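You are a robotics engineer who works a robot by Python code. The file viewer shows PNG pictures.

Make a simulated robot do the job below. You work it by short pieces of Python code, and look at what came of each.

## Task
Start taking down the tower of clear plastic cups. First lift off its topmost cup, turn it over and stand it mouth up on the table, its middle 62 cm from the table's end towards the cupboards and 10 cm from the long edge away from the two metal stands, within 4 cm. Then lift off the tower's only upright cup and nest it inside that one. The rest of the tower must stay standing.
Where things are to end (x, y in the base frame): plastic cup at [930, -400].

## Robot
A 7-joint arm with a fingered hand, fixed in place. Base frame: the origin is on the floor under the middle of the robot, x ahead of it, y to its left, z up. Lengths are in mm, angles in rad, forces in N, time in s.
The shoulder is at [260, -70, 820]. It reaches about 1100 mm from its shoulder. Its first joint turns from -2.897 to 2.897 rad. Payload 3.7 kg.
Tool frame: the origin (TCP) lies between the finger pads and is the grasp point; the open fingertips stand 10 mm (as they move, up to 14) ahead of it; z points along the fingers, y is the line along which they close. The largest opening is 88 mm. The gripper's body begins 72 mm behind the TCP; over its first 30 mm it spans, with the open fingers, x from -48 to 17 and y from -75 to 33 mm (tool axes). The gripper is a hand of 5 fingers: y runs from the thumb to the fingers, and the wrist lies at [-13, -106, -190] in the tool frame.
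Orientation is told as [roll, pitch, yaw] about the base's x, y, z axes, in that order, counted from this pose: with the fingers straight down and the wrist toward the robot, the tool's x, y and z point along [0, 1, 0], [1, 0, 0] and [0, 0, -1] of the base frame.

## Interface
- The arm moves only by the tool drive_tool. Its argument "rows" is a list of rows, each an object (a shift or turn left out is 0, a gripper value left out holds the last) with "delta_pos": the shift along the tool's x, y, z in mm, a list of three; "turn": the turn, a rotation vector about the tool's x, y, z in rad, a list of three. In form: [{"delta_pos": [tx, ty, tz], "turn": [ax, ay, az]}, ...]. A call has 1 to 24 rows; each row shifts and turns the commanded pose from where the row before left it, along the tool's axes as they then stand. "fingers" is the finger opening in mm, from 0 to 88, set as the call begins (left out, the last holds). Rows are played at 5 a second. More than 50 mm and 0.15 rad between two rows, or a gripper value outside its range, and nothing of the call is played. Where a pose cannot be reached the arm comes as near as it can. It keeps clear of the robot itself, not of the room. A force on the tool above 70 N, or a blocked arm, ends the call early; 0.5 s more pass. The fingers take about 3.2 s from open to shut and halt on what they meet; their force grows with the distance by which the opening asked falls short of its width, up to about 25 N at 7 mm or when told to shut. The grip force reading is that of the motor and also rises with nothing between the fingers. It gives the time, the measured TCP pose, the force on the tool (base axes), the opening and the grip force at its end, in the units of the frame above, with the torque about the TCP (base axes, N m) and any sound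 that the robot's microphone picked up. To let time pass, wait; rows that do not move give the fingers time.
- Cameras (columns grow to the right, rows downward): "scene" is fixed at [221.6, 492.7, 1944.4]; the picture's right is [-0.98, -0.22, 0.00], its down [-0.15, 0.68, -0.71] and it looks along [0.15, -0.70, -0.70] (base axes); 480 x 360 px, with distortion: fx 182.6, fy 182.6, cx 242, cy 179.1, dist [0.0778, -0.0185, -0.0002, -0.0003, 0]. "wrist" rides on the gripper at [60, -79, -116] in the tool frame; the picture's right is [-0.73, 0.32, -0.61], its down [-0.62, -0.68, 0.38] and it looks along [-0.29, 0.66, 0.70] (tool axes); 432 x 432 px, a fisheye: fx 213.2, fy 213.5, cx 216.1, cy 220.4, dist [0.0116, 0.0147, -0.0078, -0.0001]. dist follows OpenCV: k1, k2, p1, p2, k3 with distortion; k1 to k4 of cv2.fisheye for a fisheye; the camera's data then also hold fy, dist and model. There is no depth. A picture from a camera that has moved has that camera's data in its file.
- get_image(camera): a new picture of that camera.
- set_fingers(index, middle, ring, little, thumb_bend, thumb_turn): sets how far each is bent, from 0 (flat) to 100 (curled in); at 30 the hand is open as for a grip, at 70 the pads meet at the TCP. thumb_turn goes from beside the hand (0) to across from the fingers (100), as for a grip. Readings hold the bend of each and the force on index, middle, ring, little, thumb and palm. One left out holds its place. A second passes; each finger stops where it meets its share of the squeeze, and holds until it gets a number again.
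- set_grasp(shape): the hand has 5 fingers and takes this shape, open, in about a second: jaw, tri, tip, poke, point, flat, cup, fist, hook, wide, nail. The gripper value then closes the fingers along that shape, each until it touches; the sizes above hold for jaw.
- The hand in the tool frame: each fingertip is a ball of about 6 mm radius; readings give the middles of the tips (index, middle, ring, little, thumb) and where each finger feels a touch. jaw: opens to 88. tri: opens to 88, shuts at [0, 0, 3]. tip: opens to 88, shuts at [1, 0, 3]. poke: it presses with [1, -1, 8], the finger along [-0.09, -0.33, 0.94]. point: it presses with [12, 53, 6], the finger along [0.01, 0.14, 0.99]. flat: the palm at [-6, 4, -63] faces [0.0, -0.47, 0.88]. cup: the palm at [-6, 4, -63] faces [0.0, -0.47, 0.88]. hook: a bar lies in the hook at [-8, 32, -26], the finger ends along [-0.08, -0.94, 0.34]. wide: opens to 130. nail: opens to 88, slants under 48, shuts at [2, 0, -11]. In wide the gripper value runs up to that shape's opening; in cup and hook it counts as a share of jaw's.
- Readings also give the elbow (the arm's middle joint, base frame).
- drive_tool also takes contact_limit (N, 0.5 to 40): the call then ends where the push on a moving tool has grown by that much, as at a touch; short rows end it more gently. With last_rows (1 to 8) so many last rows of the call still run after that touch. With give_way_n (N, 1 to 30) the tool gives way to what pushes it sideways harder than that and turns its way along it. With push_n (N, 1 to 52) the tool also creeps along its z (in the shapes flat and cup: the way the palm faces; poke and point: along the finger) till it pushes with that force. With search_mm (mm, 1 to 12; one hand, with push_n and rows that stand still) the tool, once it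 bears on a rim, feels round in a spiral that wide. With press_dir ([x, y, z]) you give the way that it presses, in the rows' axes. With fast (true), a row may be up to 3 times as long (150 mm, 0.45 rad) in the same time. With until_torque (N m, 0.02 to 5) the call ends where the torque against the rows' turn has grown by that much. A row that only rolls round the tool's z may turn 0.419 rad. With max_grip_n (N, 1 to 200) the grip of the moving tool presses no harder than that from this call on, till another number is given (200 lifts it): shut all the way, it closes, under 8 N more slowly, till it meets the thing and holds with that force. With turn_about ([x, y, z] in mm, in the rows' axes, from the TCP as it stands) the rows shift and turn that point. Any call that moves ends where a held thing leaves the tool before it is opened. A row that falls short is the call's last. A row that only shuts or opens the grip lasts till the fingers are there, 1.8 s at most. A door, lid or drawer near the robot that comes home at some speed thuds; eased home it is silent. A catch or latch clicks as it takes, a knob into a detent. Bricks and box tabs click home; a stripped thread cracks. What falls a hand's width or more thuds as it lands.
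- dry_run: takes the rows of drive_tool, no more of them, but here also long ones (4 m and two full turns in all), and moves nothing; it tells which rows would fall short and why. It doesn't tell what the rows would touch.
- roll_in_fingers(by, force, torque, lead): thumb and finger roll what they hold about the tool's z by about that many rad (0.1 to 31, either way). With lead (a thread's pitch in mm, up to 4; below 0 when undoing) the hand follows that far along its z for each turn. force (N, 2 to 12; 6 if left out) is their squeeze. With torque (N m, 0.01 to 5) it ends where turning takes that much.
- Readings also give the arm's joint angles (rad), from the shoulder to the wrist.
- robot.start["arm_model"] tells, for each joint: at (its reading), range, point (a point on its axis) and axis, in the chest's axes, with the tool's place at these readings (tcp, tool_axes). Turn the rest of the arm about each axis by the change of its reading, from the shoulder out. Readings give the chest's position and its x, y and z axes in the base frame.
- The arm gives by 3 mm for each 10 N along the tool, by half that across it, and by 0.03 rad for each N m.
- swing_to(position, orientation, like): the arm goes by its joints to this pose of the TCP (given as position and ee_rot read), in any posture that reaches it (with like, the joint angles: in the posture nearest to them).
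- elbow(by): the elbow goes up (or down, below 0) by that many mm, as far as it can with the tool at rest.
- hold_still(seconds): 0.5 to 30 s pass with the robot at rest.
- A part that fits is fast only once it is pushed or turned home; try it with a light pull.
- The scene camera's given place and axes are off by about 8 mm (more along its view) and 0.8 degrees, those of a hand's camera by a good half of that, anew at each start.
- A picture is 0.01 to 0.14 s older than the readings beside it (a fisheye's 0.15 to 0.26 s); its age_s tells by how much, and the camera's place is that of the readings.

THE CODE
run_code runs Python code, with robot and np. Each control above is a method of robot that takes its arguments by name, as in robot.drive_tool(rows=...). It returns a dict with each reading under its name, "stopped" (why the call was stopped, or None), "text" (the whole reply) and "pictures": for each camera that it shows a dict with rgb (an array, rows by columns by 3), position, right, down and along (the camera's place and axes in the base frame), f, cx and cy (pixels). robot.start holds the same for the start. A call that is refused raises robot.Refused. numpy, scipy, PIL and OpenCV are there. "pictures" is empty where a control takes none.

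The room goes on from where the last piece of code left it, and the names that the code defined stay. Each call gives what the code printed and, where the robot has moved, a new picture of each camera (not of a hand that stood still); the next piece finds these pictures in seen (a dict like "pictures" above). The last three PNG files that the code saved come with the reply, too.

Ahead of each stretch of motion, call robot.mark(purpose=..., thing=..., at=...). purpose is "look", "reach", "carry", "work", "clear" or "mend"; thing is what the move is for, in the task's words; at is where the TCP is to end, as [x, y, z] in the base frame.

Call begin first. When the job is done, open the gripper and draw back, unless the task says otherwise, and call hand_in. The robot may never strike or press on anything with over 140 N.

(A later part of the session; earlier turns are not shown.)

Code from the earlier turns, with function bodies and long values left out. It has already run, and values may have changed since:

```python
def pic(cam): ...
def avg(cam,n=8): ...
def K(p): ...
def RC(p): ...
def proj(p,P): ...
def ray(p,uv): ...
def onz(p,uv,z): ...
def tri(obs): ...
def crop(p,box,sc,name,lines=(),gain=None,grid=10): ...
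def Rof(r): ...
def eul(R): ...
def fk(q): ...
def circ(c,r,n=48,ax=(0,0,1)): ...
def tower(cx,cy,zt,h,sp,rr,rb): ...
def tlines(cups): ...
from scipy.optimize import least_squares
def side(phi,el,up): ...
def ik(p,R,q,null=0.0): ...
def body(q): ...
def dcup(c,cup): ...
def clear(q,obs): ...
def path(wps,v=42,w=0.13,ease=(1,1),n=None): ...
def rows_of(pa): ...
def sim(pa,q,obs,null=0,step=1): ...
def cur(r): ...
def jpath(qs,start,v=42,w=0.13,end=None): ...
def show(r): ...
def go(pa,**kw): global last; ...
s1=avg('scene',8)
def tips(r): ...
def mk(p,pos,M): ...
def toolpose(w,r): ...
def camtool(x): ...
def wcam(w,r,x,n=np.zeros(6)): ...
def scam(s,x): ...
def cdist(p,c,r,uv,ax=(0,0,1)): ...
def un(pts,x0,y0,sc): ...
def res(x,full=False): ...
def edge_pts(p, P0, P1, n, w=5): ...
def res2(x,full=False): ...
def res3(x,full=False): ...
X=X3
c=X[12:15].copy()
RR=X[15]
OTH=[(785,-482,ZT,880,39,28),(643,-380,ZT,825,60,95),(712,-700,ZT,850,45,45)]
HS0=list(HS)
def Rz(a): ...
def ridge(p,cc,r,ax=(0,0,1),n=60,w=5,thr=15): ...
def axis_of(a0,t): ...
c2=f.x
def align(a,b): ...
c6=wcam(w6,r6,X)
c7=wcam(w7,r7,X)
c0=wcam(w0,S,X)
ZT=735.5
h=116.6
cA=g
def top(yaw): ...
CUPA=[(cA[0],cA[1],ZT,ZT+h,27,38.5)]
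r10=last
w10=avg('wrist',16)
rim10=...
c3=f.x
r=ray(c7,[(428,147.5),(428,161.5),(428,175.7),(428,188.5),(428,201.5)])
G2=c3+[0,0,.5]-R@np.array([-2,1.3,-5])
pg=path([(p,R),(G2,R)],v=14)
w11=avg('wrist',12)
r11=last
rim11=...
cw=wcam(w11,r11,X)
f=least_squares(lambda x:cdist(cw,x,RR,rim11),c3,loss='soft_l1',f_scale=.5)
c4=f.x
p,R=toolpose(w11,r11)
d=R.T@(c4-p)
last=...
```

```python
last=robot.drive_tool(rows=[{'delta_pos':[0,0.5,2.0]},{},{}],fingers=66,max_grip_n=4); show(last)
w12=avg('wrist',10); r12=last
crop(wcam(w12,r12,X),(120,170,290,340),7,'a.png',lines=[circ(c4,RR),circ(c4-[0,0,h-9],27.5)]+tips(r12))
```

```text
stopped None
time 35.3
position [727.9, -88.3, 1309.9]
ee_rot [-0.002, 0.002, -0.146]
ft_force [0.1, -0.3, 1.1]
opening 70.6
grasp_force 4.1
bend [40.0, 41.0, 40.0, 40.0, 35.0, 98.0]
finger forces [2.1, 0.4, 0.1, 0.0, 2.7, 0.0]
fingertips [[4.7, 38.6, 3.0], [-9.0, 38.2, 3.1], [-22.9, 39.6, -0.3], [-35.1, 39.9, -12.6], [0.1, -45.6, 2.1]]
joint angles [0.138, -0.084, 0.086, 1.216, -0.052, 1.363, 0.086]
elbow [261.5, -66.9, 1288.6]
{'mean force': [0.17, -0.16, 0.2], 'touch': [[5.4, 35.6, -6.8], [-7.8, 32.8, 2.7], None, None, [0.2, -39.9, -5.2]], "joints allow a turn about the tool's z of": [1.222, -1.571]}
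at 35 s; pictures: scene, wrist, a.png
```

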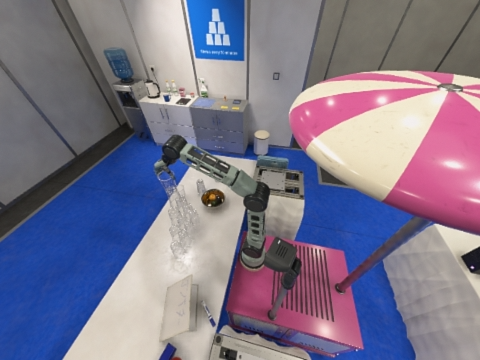

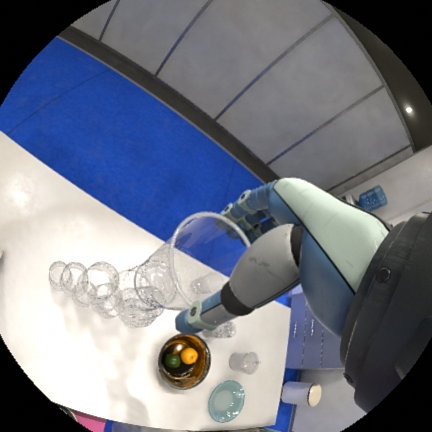

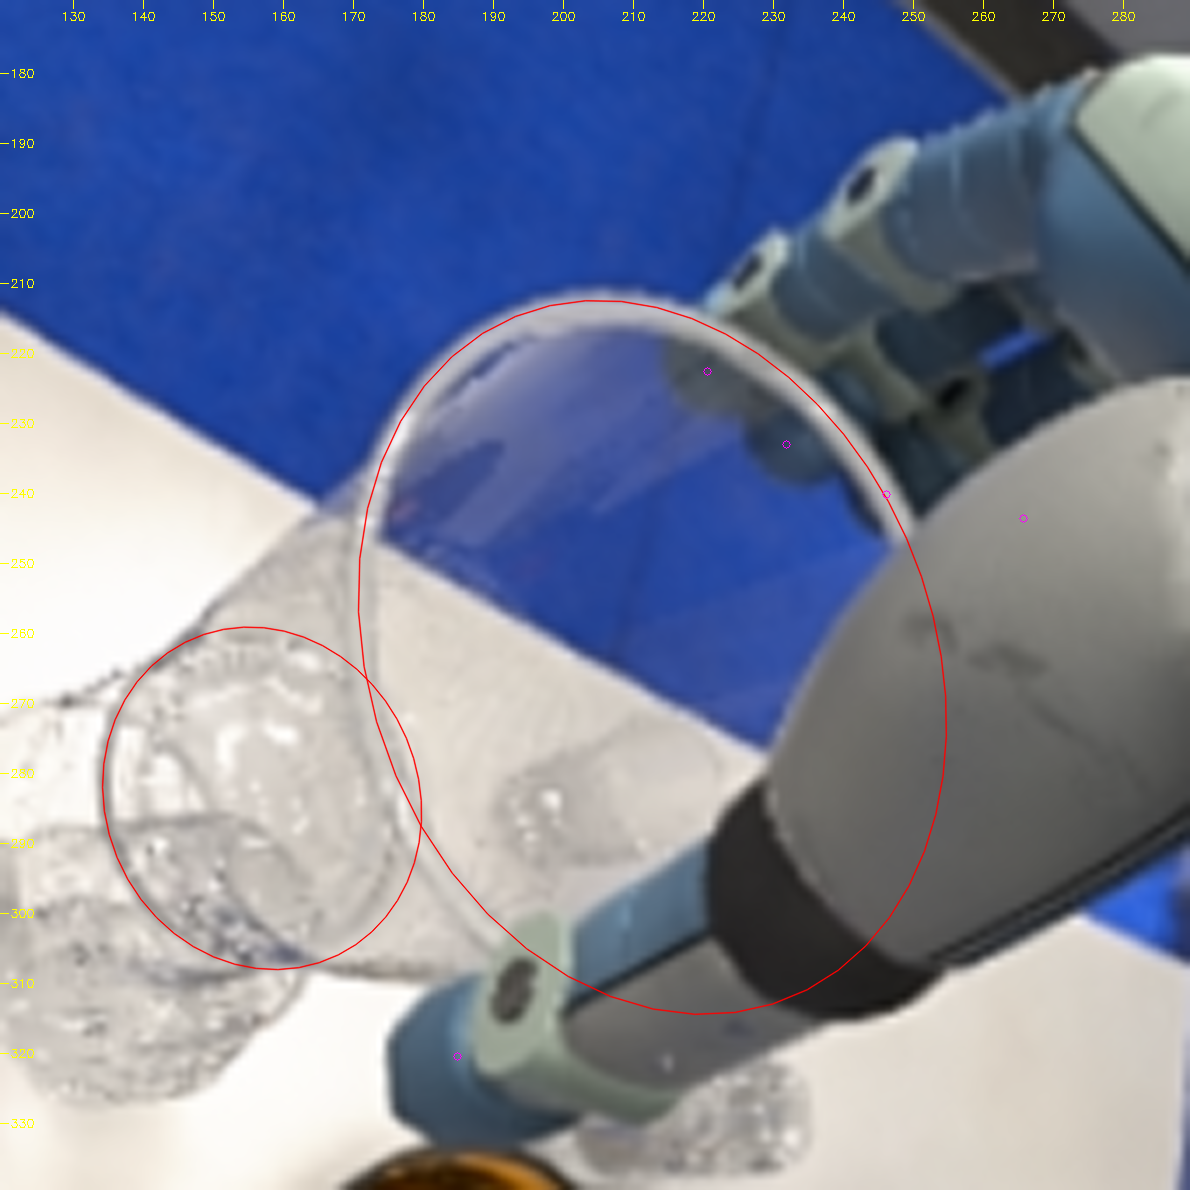

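```python
T2=tower(c[0],c[1]+3,ZT,h,84,38.5,27)[:-2]
HS=HS0+[((-2,0,s),r) for s,r in((25,36),(55,34),(82,30))]
Rn=top(-24); N=np.array([cA[0],cA[1],ZT+h+110+32])-Rn@[-1.5,-1,0]
p,R=cur(last)
lift=[(p+[0,0,z],R) for z in (0,1.5,5,12)]
ph=lift[:-1]+path([lift[-1],(p+[6,-10,38],R),(p+[55,-105,40],top(-15)),((880,-335,1190),top(-22)),(N+[-5,5,50],Rn),(N,Rn)],v=36)
rw=rows_of(ph); print(len(rw),max(np.linalg.norm(r['delta_pos']) for r in rw))
qq=sim(ph,last['joint angles'],T2+OTH+CUPA,null=.002)
print(robot.dry_run(rows=rw)['text'])
```

```text
22 35.91572414414705
0 [ 728.  -88. 1310.] [ 0.14 -0.08  0.08  1.22 -0.05  1.36  0.09] 0.0 elb [ 264.  -67. 1289.] wr [ 622.  -85. 1500.] (-4, 14, 9)
1 [ 728.  -88. 1311.] [ 0.13 -0.08  0.08  1.22 -0.05  1.37  0.09] 0.0 elb [ 265.  -68. 1289.] wr [ 622.  -85. 1501.] (-2, 14, 9)
2 [ 728.  -88. 1315.] [ 0.13 -0.08  0.08  1.2  -0.05  1.38  0.09] 0.0 elb [ 267.  -68. 1289.] wr [ 622.  -85. 1505.] (1, 14, 9)
3 [ 728.  -88. 1322.] [ 0.13 -0.07  0.08  1.17 -0.06  1.4   0.09] 0.0 elb [ 271.  -69. 1289.] wr [ 622.  -85. 1512.] (8, 14, 9)
4 [ 729.  -90. 1329.] [ 0.13 -0.05  0.07  1.14 -0.05  1.41  0.08] 0.0 elb [ 277.  -70. 1289.] wr [ 623.  -87. 1519.] (15, 14, 9)
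5 [ 734.  -98. 1348.] [ 0.13 -0.01  0.06  1.04 -0.05  1.47  0.07] 0.0 elb [ 297.  -73. 1288.] wr [ 628.  -95. 1538.] (34, 14, 9)
6 [ 748. -126. 1364.] [ 0.16  0.06  0.03  0.91 -0.03  1.53  0.04] 0.0 elb [ 328.  -80. 1284.] wr [ 642. -120. 1554.] (52, 14, 9)
7 [ 764. -158. 1362.] [ 0.19  0.11  0.    0.85 -0.02  1.54  0.02] 0.0 elb [ 349.  -88. 1280.] wr [ 658. -147. 1552.] (64, 14, 9)
8 [ 780. -188. 1352.] [ 0.23  0.14 -0.02  0.84 -0.    1.52  0.01] 0.0 elb [ 364.  -96. 1277.] wr [ 675. -174. 1542.] (81, 14, 9)
9 [ 796. -217. 1338.] [ 0.26  0.17 -0.04  0.84  0.01  1.48 -0.  ] 0.0 elb [ 376. -103. 1273.] wr [ 691. -199. 1527.] (102, 14, 9)
10 [ 812. -244. 1319.] [ 0.29  0.2  -0.05  0.86  0.02  1.44 -0.01] 0.0 elb [ 386. -111. 1270.] wr [ 707. -222. 1509.] (125, 14, 9)
11 [ 828. -267. 1297.] [ 0.32  0.22 -0.06  0.9   0.03  1.38 -0.02] 0.0 elb [ 394. -117. 1267.] wr [ 723. -244. 1487.] (150, 13, 9)
12 [ 842. -288. 1271.] [ 0.34  0.23 -0.06  0.94  0.04  1.32 -0.03] 0.0 elb [ 400. -122. 1265.] wr [ 739. -262. 1461.] (167, 3, 9)
13 [ 856. -306. 1244.] [ 0.35  0.25 -0.07  1.    0.05  1.25 -0.05] 0.0 elb [ 406. -127. 1262.] wr [ 753. -279. 1434.] (174, 10, 9)
14 [ 870. -322. 1215.] [ 0.37  0.27 -0.07  1.05  0.05  1.18 -0.06] 0.0 elb [ 412. -132. 1259.] wr [ 766. -295. 1404.] (167, 10, 9)
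15 [ 882. -338. 1185.] [ 0.38  0.29 -0.07  1.09  0.06  1.12 -0.07] 0.0 elb [ 420. -138. 1256.] wr [ 779. -310. 1375.] (162, 34, 9)
16 [ 894. -353. 1155.] [ 0.4   0.31 -0.07  1.13  0.07  1.05 -0.08] 0.0 elb [ 428. -144. 1252.] wr [ 792. -324. 1345.] (152, 33, 9)
17 [ 905. -367. 1124.] [ 0.41  0.34 -0.07  1.17  0.07  0.99 -0.08] 0.0 elb [ 438. -151. 1247.] wr [ 803. -337. 1314.] (144, 33, 9)
18 [ 915. -380. 1092.] [ 0.42  0.36 -0.07  1.21  0.08  0.92 -0.09] 0.0 elb [ 446. -157. 1242.] wr [ 813. -349. 1281.] (127, 14, 13)
19 [ 923. -390. 1058.] [ 0.43  0.39 -0.07  1.26  0.09  0.85 -0.1 ] 0.0 elb [ 454. -162. 1237.] wr [ 821. -358. 1248.] (94, 14, 13)
20 [ 927. -395. 1023.] [ 0.44  0.4  -0.06  1.32  0.09  0.78 -0.11] 0.0 elb [ 460. -166. 1233.] wr [ 825. -363. 1212.] (59, 14, 13)
21 [ 929. -397. 1001.] [ 0.44  0.41 -0.06  1.36  0.09  0.73 -0.12] 0.0 elb [ 463. -169. 1231.] wr [ 827. -365. 1191.] (37, 14, 13)
22 [ 930. -397.  994.] [ 0.44  0.42 -0.05  1.37  0.09  0.71 -0.12] 0.0 elb [ 464. -170. 1230.] wr [ 828. -366. 1184.] (30, 14, 13)
every row is in reach
fingertips at the last pose, as now bent (base frame): [[972.0, -407.0, 991.0], [965.0, -419.0, 992.0], [959.0, -432.0, 995.0], [954.0, -444.0, 1007.0], [890.0, -377.0, 993.0]]
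at 35 s; pictures: scene, wrist
```

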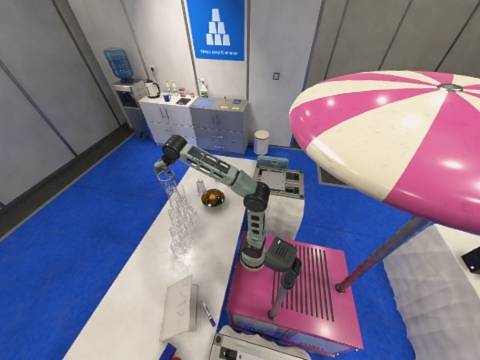

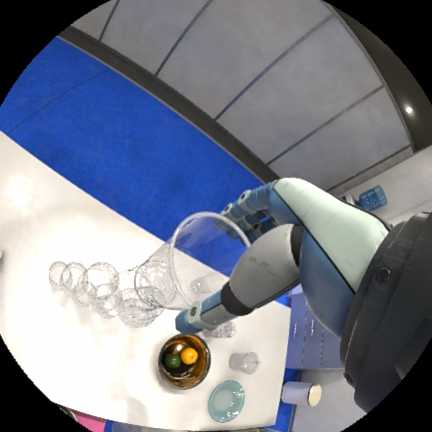

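```python
robot.mark(purpose='carry',thing='upright cup',at=[930,-397,858])
ph=lift[:-1]+path([lift[-1],(p+[6,-10,36],R),(p+[55,-105,30],top(-15)),((880,-335,1185),top(-22)),(N+[-5,5,50],Rn),(N,Rn)],n=21)
go(ph)
s13=avg('scene',8); w13=avg('wrist',16); r13=last
p,R=toolpose(w13,r13)
crop(wcam(w13,r13,X),(90,190,270,350),6,'a.png',lines=[circ(cA,RR),(circ(p+R@[-1.5,-1,110],25),(0,200,0)),(circ(p+R@[-1.5,-1,-6],RR),(0,200,0))]+tips(r13))
crop(w13,(100,235,200,335),11,'b.png',gain=(130,255))
crop(s13,(135,150,245,280),9,'c.png')
```

```text
stopped None
time 40.7
position [931.9, -395.3, 995.6]
ee_rot [0.005, -0.003, -0.417]
ft_force [-0.2, 0.2, -0.7]
opening 71.5
grasp_force 3.3
bend [39.0, 41.0, 44.0, 45.0, 36.0, 98.0]
finger forces [2.7, 0.3, 0.0, 0.0, 3.0, 0.0]
fingertips [[4.5, 39.6, 4.0], [-9.0, 38.2, 3.1], [-23.0, 35.3, 0.4], [-36.9, 35.5, -10.1], [-0.4, -43.2, 3.4]]
joint angles [0.449, 0.414, -0.04, 1.363, 0.086, 0.719, -0.108]
elbow [463.7, -170.2, 1227.7]
{'touch': [[6.6, 37.1, -6.9], None, None, None, [1.6, -38.2, -4.9]], "joints allow a turn about the tool's z of": [2.094, -1.92]}
err [2.135 1.856 1.5  ] [ 0.003 -0.005  0.002]
at 41 s; pictures: scene, wrist, a.png, b.png, c.png
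```

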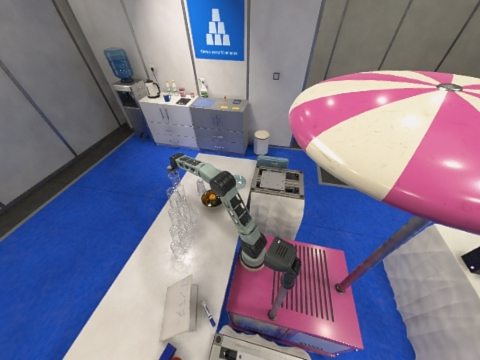

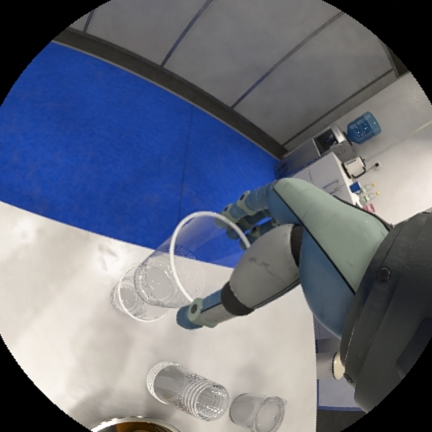

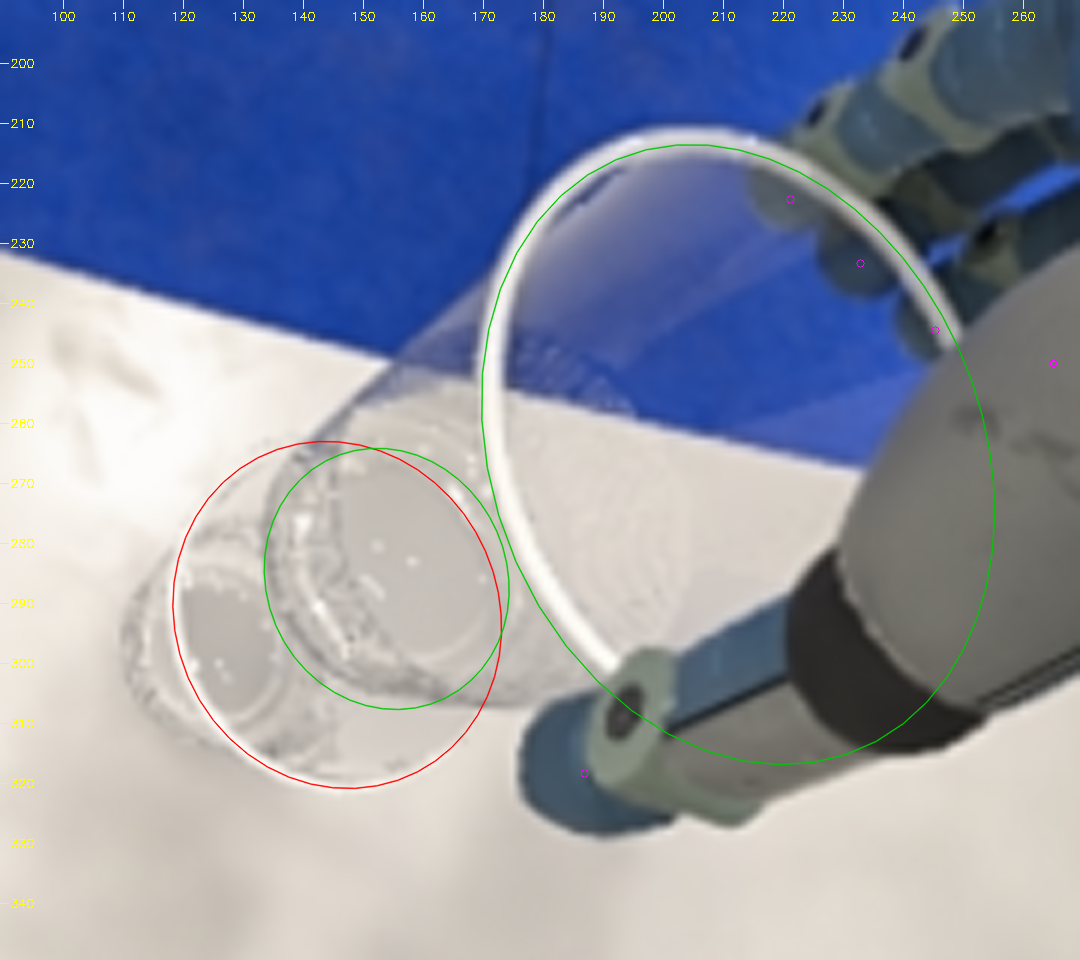

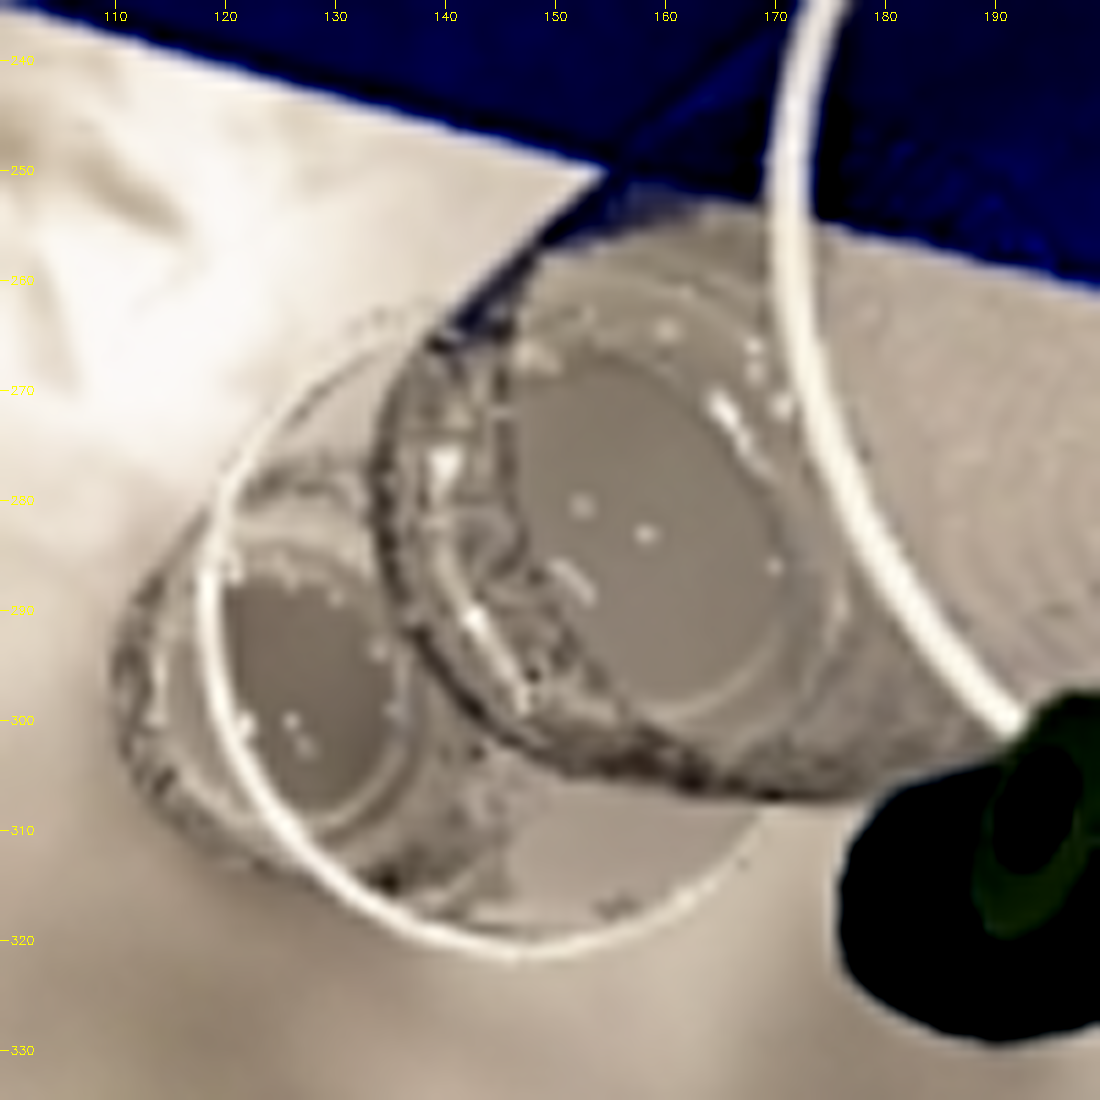

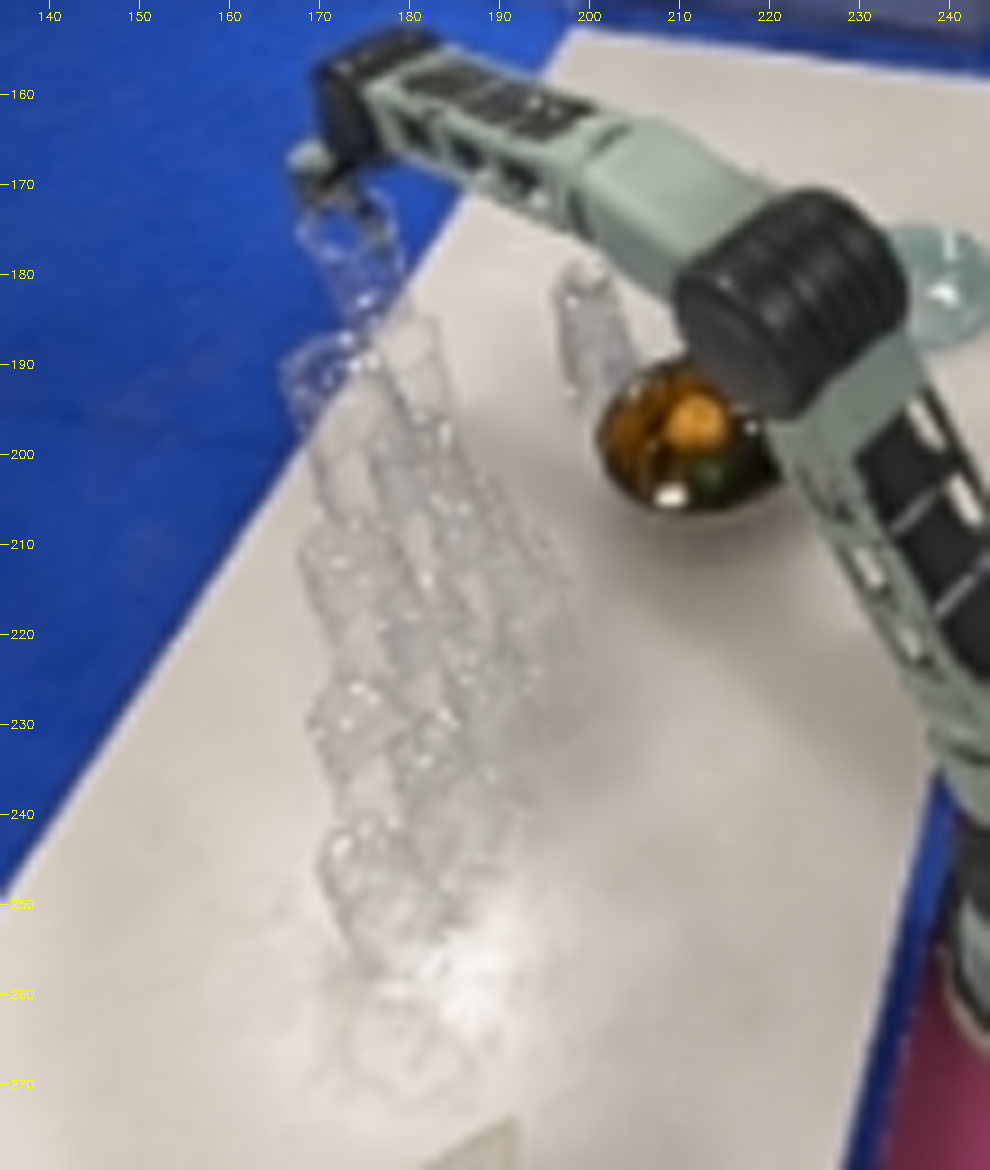

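```python
cw=wcam(w13,r13,X); p,R=toolpose(w13,r13); ct=camtool(X)
rim13=un([(330,365),(265,428),(222,515),(207,600),(222,700),(270,820),(350,893),(440,940),(530,953),(620,937),(700,893),(750,835)],100,235,11)
f=least_squares(lambda x:cdist(cw,[x[0],x[1],ZT+h-1],x[2],rim13),[928,-398,37]); print(f.x,f.fun.round(1)); cA2=np.r_[f.x[:2],ZT+h-1]
r=ray(ct,[(154.6,283)])[0]; b=ct['position']+r*(110-ct['position'][2])/r[2]; print('held base',b)
off=np.array([(b[0]-1.5)/2,(b[1]+.5)/2,0]); E=cA2-R@off; E[2]=872; print(E,p)
pi_=path([(p,R),(np.r_[E[:2],962],R),(np.r_[E[:2],920],R),(E,R)],v=18)
go(pi_)
w14=avg('wrist',10); r14=last
crop(wcam(w14,r14,X),(110,190,270,340),7,'a.png',lines=[circ(cA2,RR)]+tips(r14))
```

```text
[ 928.281 -398.892   37.299] [ 0.1  0.1 -0.  -0.  -0.4  0.3 -0.1  0.1  0.1  0.   0.1 -0.2]
held base [  0.127   1.641 110.   ]
[ 927.579 -397.831  872.   ] [ 932.344 -394.974  995.807]
stopped None
time 43.0
position [926.5, -398.9, 870.4]
ee_rot [0.005, -0.001, -0.417]
ft_force [-0.3, -0.1, -0.1]
opening 71.5
grasp_force 4.2
bend [39.0, 41.0, 44.0, 45.0, 36.0, 98.0]
finger forces [2.8, 0.2, 0.0, 0.0, 3.0, 0.0]
fingertips [[4.5, 39.6, 4.0], [-9.0, 38.2, 3.1], [-23.0, 35.3, 0.4], [-36.9, 35.5, -10.1], [-0.4, -43.2, 3.4]]
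joint angles [0.473, 0.475, -0.016, 1.574, 0.117, 0.447, -0.157]
elbow [484.7, -184.8, 1215.7]
{'touch': [[5.4, 35.1, -6.9], None, None, None, [1.3, -38.1, -5.4]], "joints allow a turn about the tool's z of": [2.443, -2.269]}
err [-1.079 -1.069 -1.6  ] [ 0.001  0.001 -0.001]
at 43 s; pictures: scene, wrist, a.png
```

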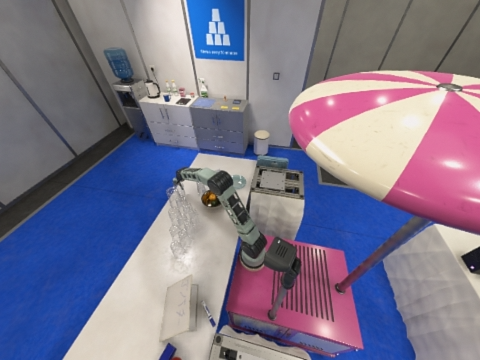

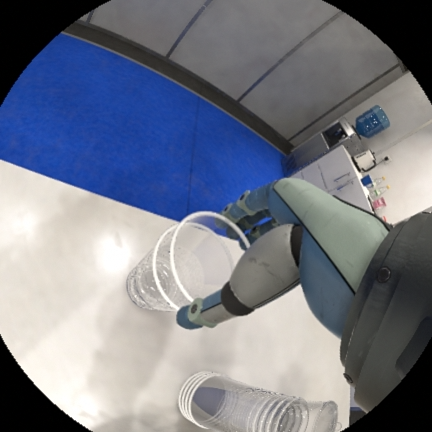

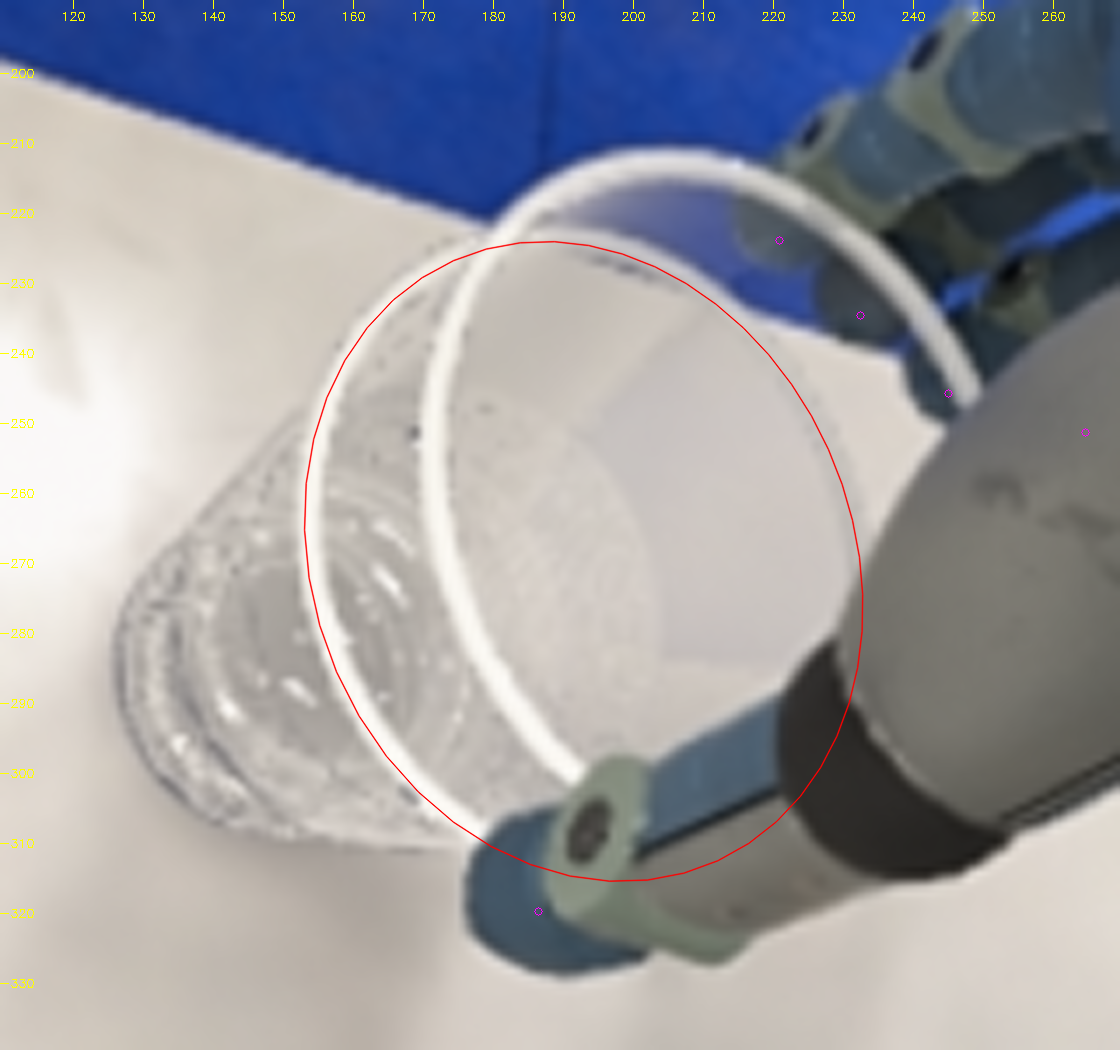

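```python
p,R=cur(last)
go([(p-[0,0,z],R) for z in (0,2.5,4.5,6,7.2,8.4,9.4,10.4)],contact_limit=1.3)
w15=avg('wrist',8); r15=last
crop(wcam(w15,r15,X),(110,190,270,340),7,'a.png',lines=[circ(cA2,RR)]+tips(r15))
```

```text
stopped stopped in row 6: the force on the tool changed by as much as was asked; the commanded pose now lies on the row's line, as far along as the tool got
time 44.7
position [927.8, -397.4, 862.9]
ee_rot [0.003, -0.003, -0.417]
ft_force [-0.5, -0.5, 1.9]
opening 70.3
grasp_force 4.3
bend [40.0, 41.0, 44.0, 45.0, 36.0, 98.0]
finger forces [3.4, 0.7, 0.1, 0.0, 3.2, 0.0]
fingertips [[4.1, 38.8, 2.8], [-9.0, 38.2, 3.1], [-23.0, 35.3, 0.4], [-36.9, 35.5, -10.1], [-0.4, -43.2, 3.4]]
joint angles [0.471, 0.482, -0.016, 1.583, 0.119, 0.433, -0.157]
elbow [483.3, -185.1, 1212.5]
{'touch': [[4.5, 36.1, -5.1], [-8.9, 36.0, 9.1], None, None, [1.3, -37.3, -6.6]], "joints allow a turn about the tool's z of": [2.443, -2.269], 'stopped in row 6': "the force on the tool changed by as much as was asked; the commanded pose now lies on the row's line, as far along as the tool got"}
err [1.3 1.5 2.9] [-0.003 -0.001 -0.   ]
at 45 s; pictures: scene, wrist, a.png
```

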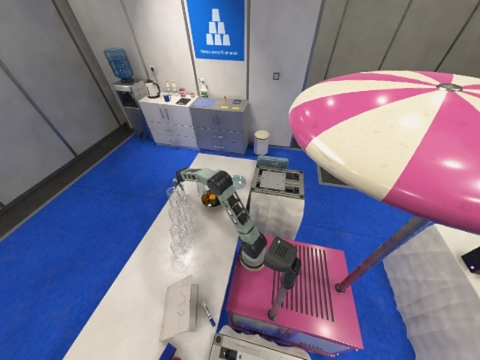

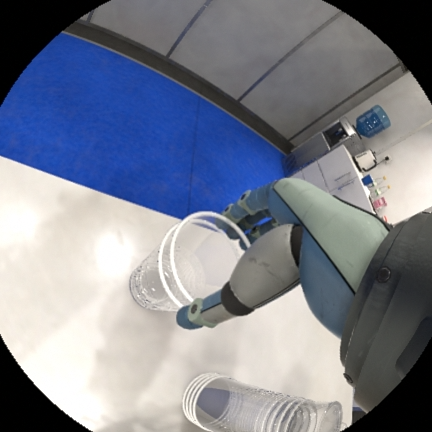

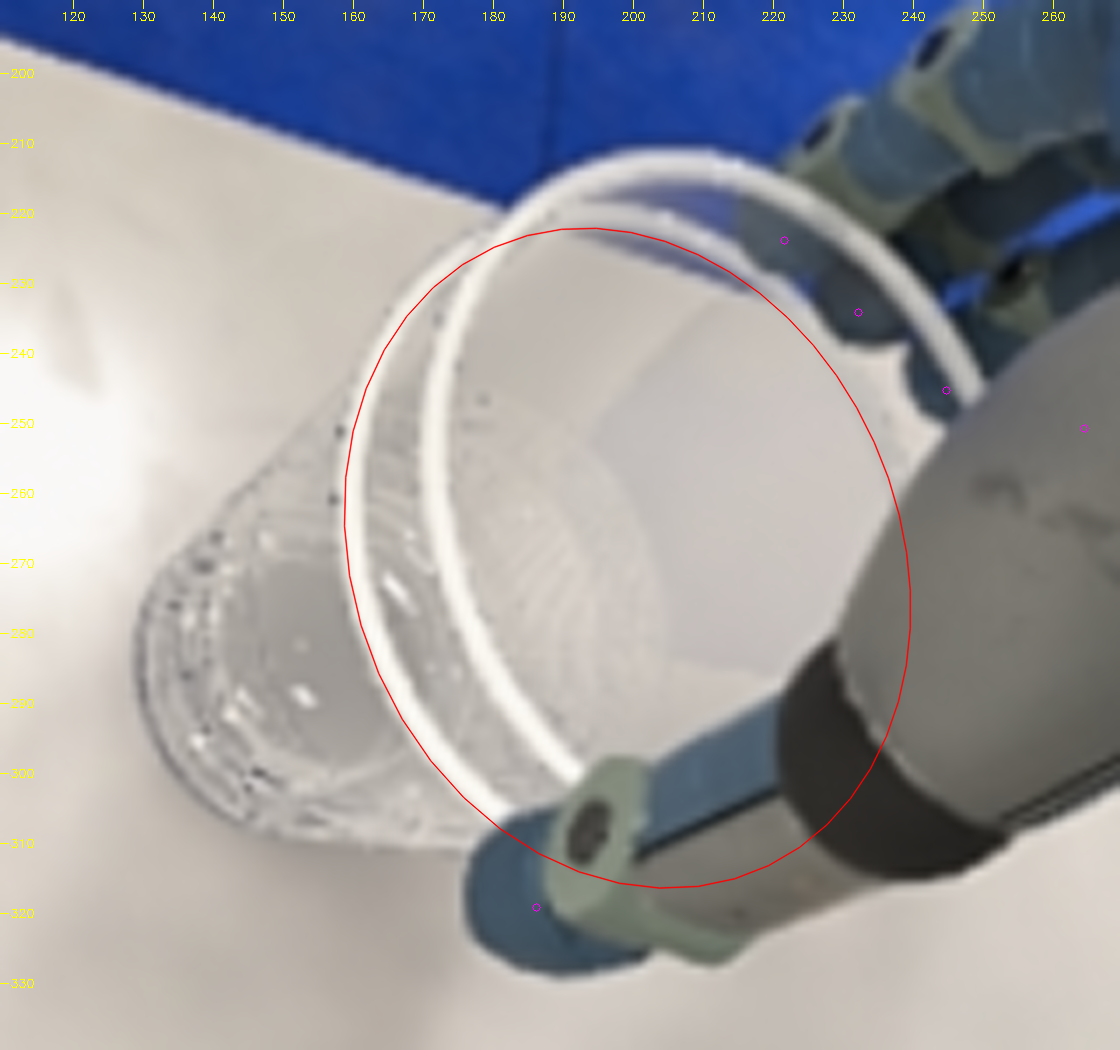

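```python
robot.mark(purpose='clear',thing='upright cup',at=[925,-400,985])
last=robot.drive_tool(rows=[{'delta_pos':[0,0,-1.6]},{},{},{},{}],fingers=100); show(last)
w16=avg('wrist',10); r16=last
crop(wcam(w16,r16,X),(110,190,270,340),7,'a.png',lines=[circ(cA2,RR),(circ(cA2+[0,0,8.7],RR),(0,200,0))]+tips(r16))
```

```text
stopped None
time 46.2
position [927.7, -398.8, 865.4]
ee_rot [0.005, -0.001, -0.417]
ft_force [0.2, -0.1, 0.3]
opening 98.2
grasp_force 0.0
bend [27.0, 26.0, 26.0, 23.0, 12.0, 98.0]
finger forces [0.1, 0.0, 0.1, 0.0, 0.1, 0.0]
fingertips [[4.3, 55.6, -1.4], [-9.5, 56.9, -0.3], [-23.0, 55.9, -3.6], [-35.5, 52.3, -19.1], [-0.3, -56.5, -2.1]]
joint angles [0.475, 0.482, -0.014, 1.58, 0.119, 0.436, -0.159]
elbow [483.3, -185.1, 1212.5]
{'mean force': [0.06, 0.07, 0.16], "joints allow a turn about the tool's z of": [2.443, -2.269]}
at 46 s; pictures: scene, wrist, a.png
```

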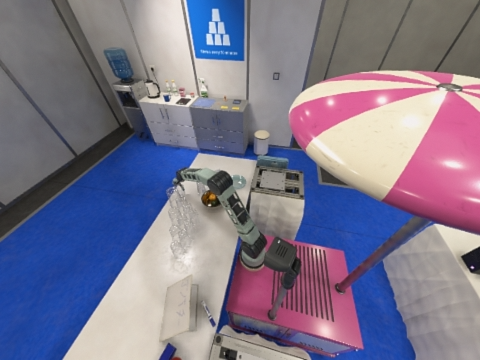

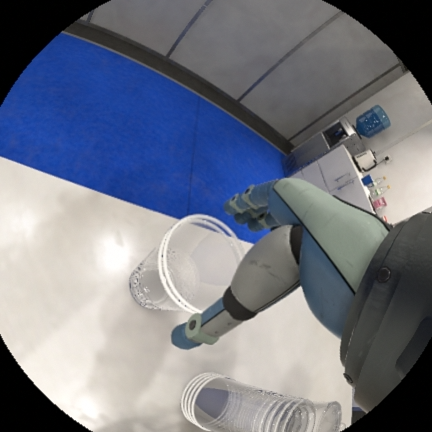

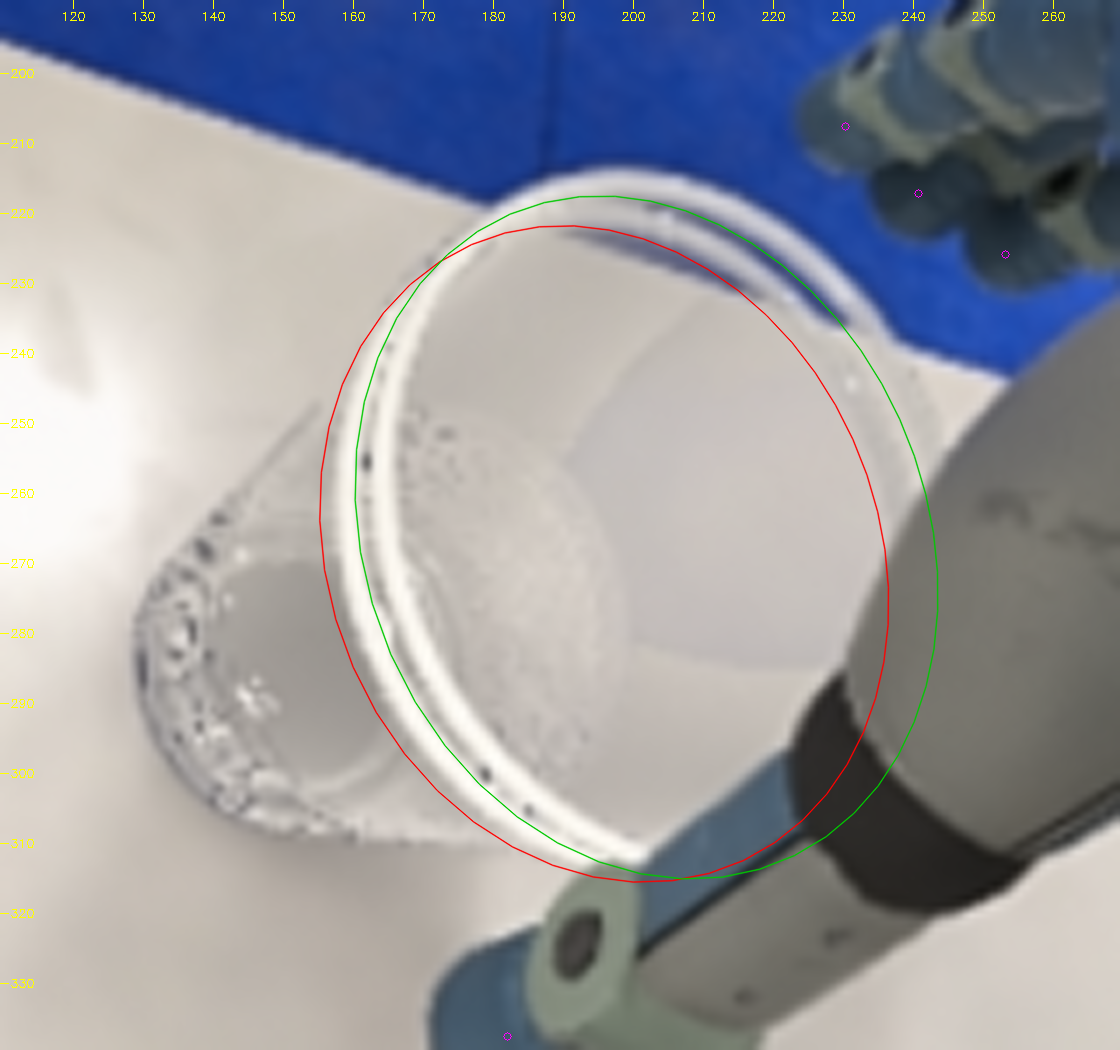

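```python
HS=HS0
p,R=cur(last)
pj=path([(p,R),(np.array([925,-402,1000.]),R)],v=26)
sim(pj,last['joint angles'],T2+OTH,step=3)
go(pj)
s17=avg('scene',12); w17=avg('wrist',12); r17=last
cw=wcam(w17,r17,X)
crop(cw,(90,240,210,345),9,'a.png',lines=[(circ(cA2+[0,0,8.7],RR),(0,200,0))],gain=(100,255))
A=dict(s17); A['rgb']=np.concatenate([s1['rgb'][140:285,140:250],s17['rgb'][140:285,140:250]],1)
crop(A,(0,0,220,145),7,'b.png',grid=0)
e=edge_pts(cw,(1031,-200,ZT),(1031,-480,ZT),6); print('edge x',onz(cw,e,ZT)[:,0].round(1))
print('end y',onz(c6,[(319,138.7),(360,138.7)],ZT).round(),onz(c0,[(313.3,376.3)],ZT).round())
```

```text
0 [ 928. -399.  865.] [ 0.48  0.48 -0.01  1.58  0.12  0.44 -0.16] 0.0 elb [ 486. -188. 1214.] wr [ 825. -368. 1055.] (99, 3, 10)
3 [ 927. -400.  909.] [ 0.47  0.45 -0.02  1.52  0.11  0.53 -0.15] 0.0 elb [ 475. -181. 1222.] wr [ 824. -369. 1098.] (104, 3, 10)
6 [ 925. -402.  981.] [ 0.47  0.42 -0.03  1.4   0.1   0.68 -0.13] 0.0 elb [ 462. -174. 1231.] wr [ 823. -371. 1170.] (131, 27, 9)
8 [ 925. -402. 1000.] [ 0.47  0.41 -0.04  1.36  0.1   0.73 -0.13] 0.0 elb [ 460. -173. 1232.] wr [ 823. -371. 1190.] (133, 27, 9)
stopped None
time 48.1
position [923.9, -401.8, 999.0]
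ee_rot [0.003, -0.001, -0.417]
ft_force [-0.8, 0.0, 0.2]
opening 98.2
grasp_force 0.0
bend [27.0, 26.0, 26.0, 21.0, 10.0, 97.0]
finger forces [0.0, 0.0, 0.0, 0.0, 0.0, 0.1]
fingertips [[4.3, 55.6, -1.4], [-9.5, 56.9, -0.3], [-23.0, 55.9, -3.6], [-35.5, 53.1, -19.5], [-0.3, -56.5, -2.1]]
joint angles [0.463, 0.405, -0.04, 1.368, 0.098, 0.724, -0.129]
elbow [457.8, -169.9, 1232.9]
{"joints allow a turn about the tool's z of": [2.094, -1.92]}
err [-1.1  0.2 -1. ] [-0.002  0.001 -0.   ]
edge x [1031.9 1032.  1032.  1031.4 1031.8 1031.7]
end y [[ 1033. -1029.   736.]
 [  891. -1028.   736.]] [[ 1029. -1029.   736.]]
at 48 s; pictures: scene, wrist, a.png, b.png
```

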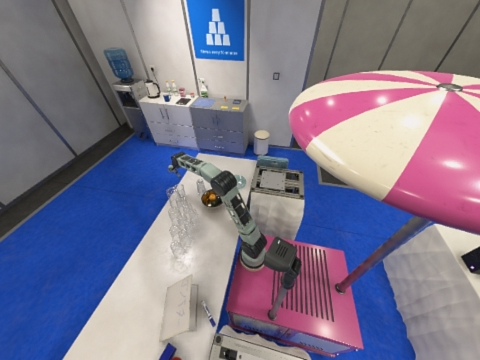

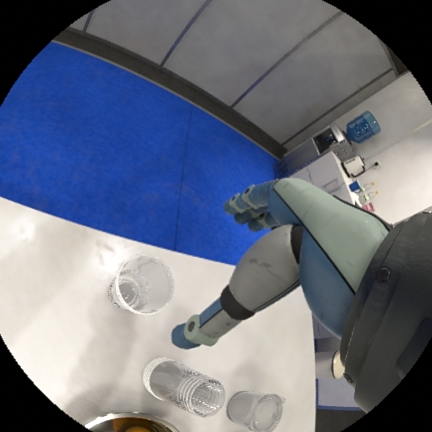

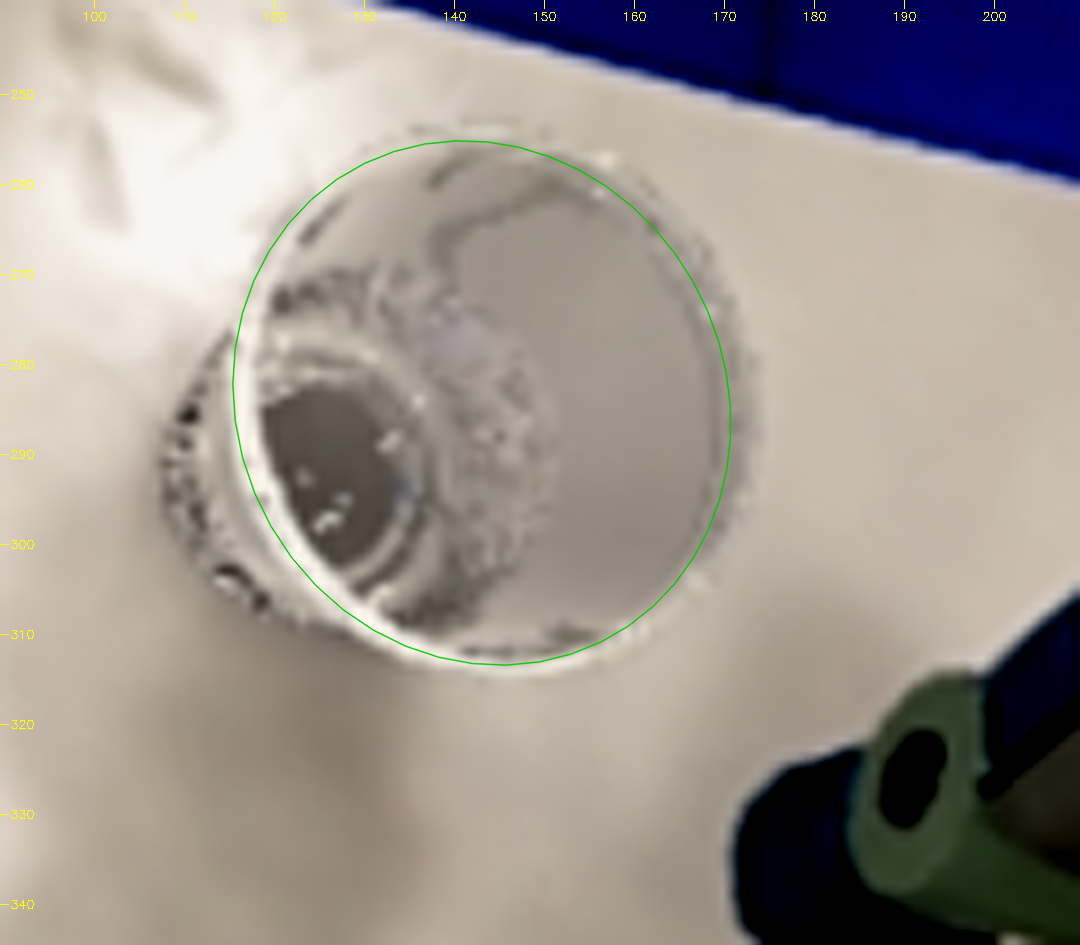

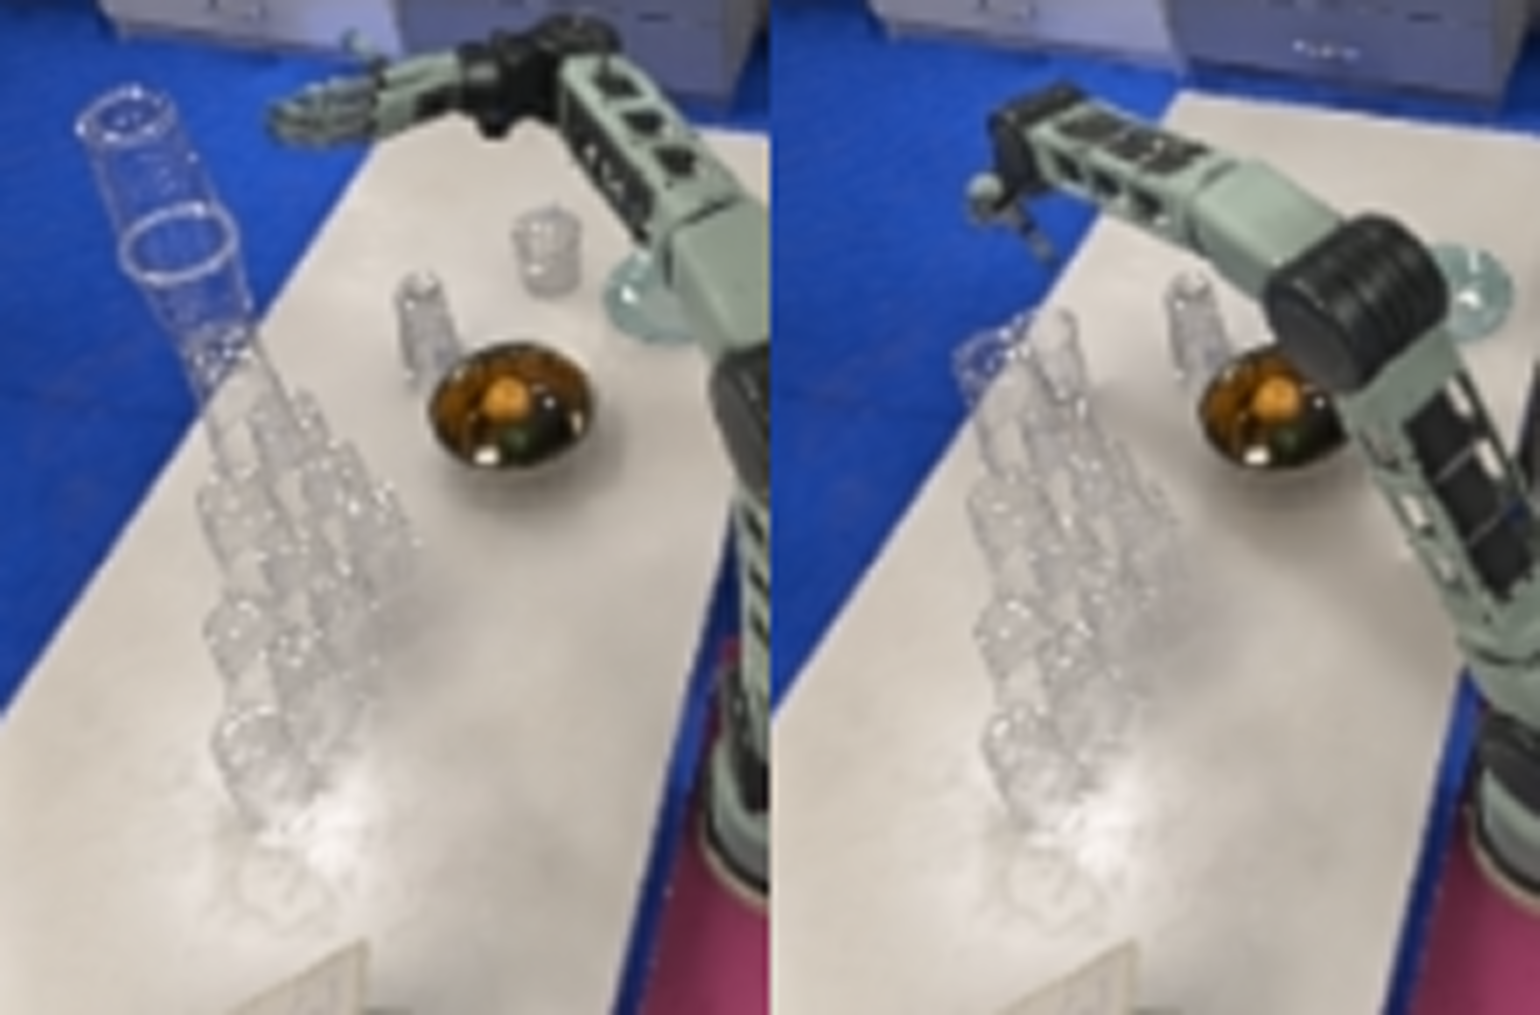

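Request:
hand_in()

```text
Handed in.
```

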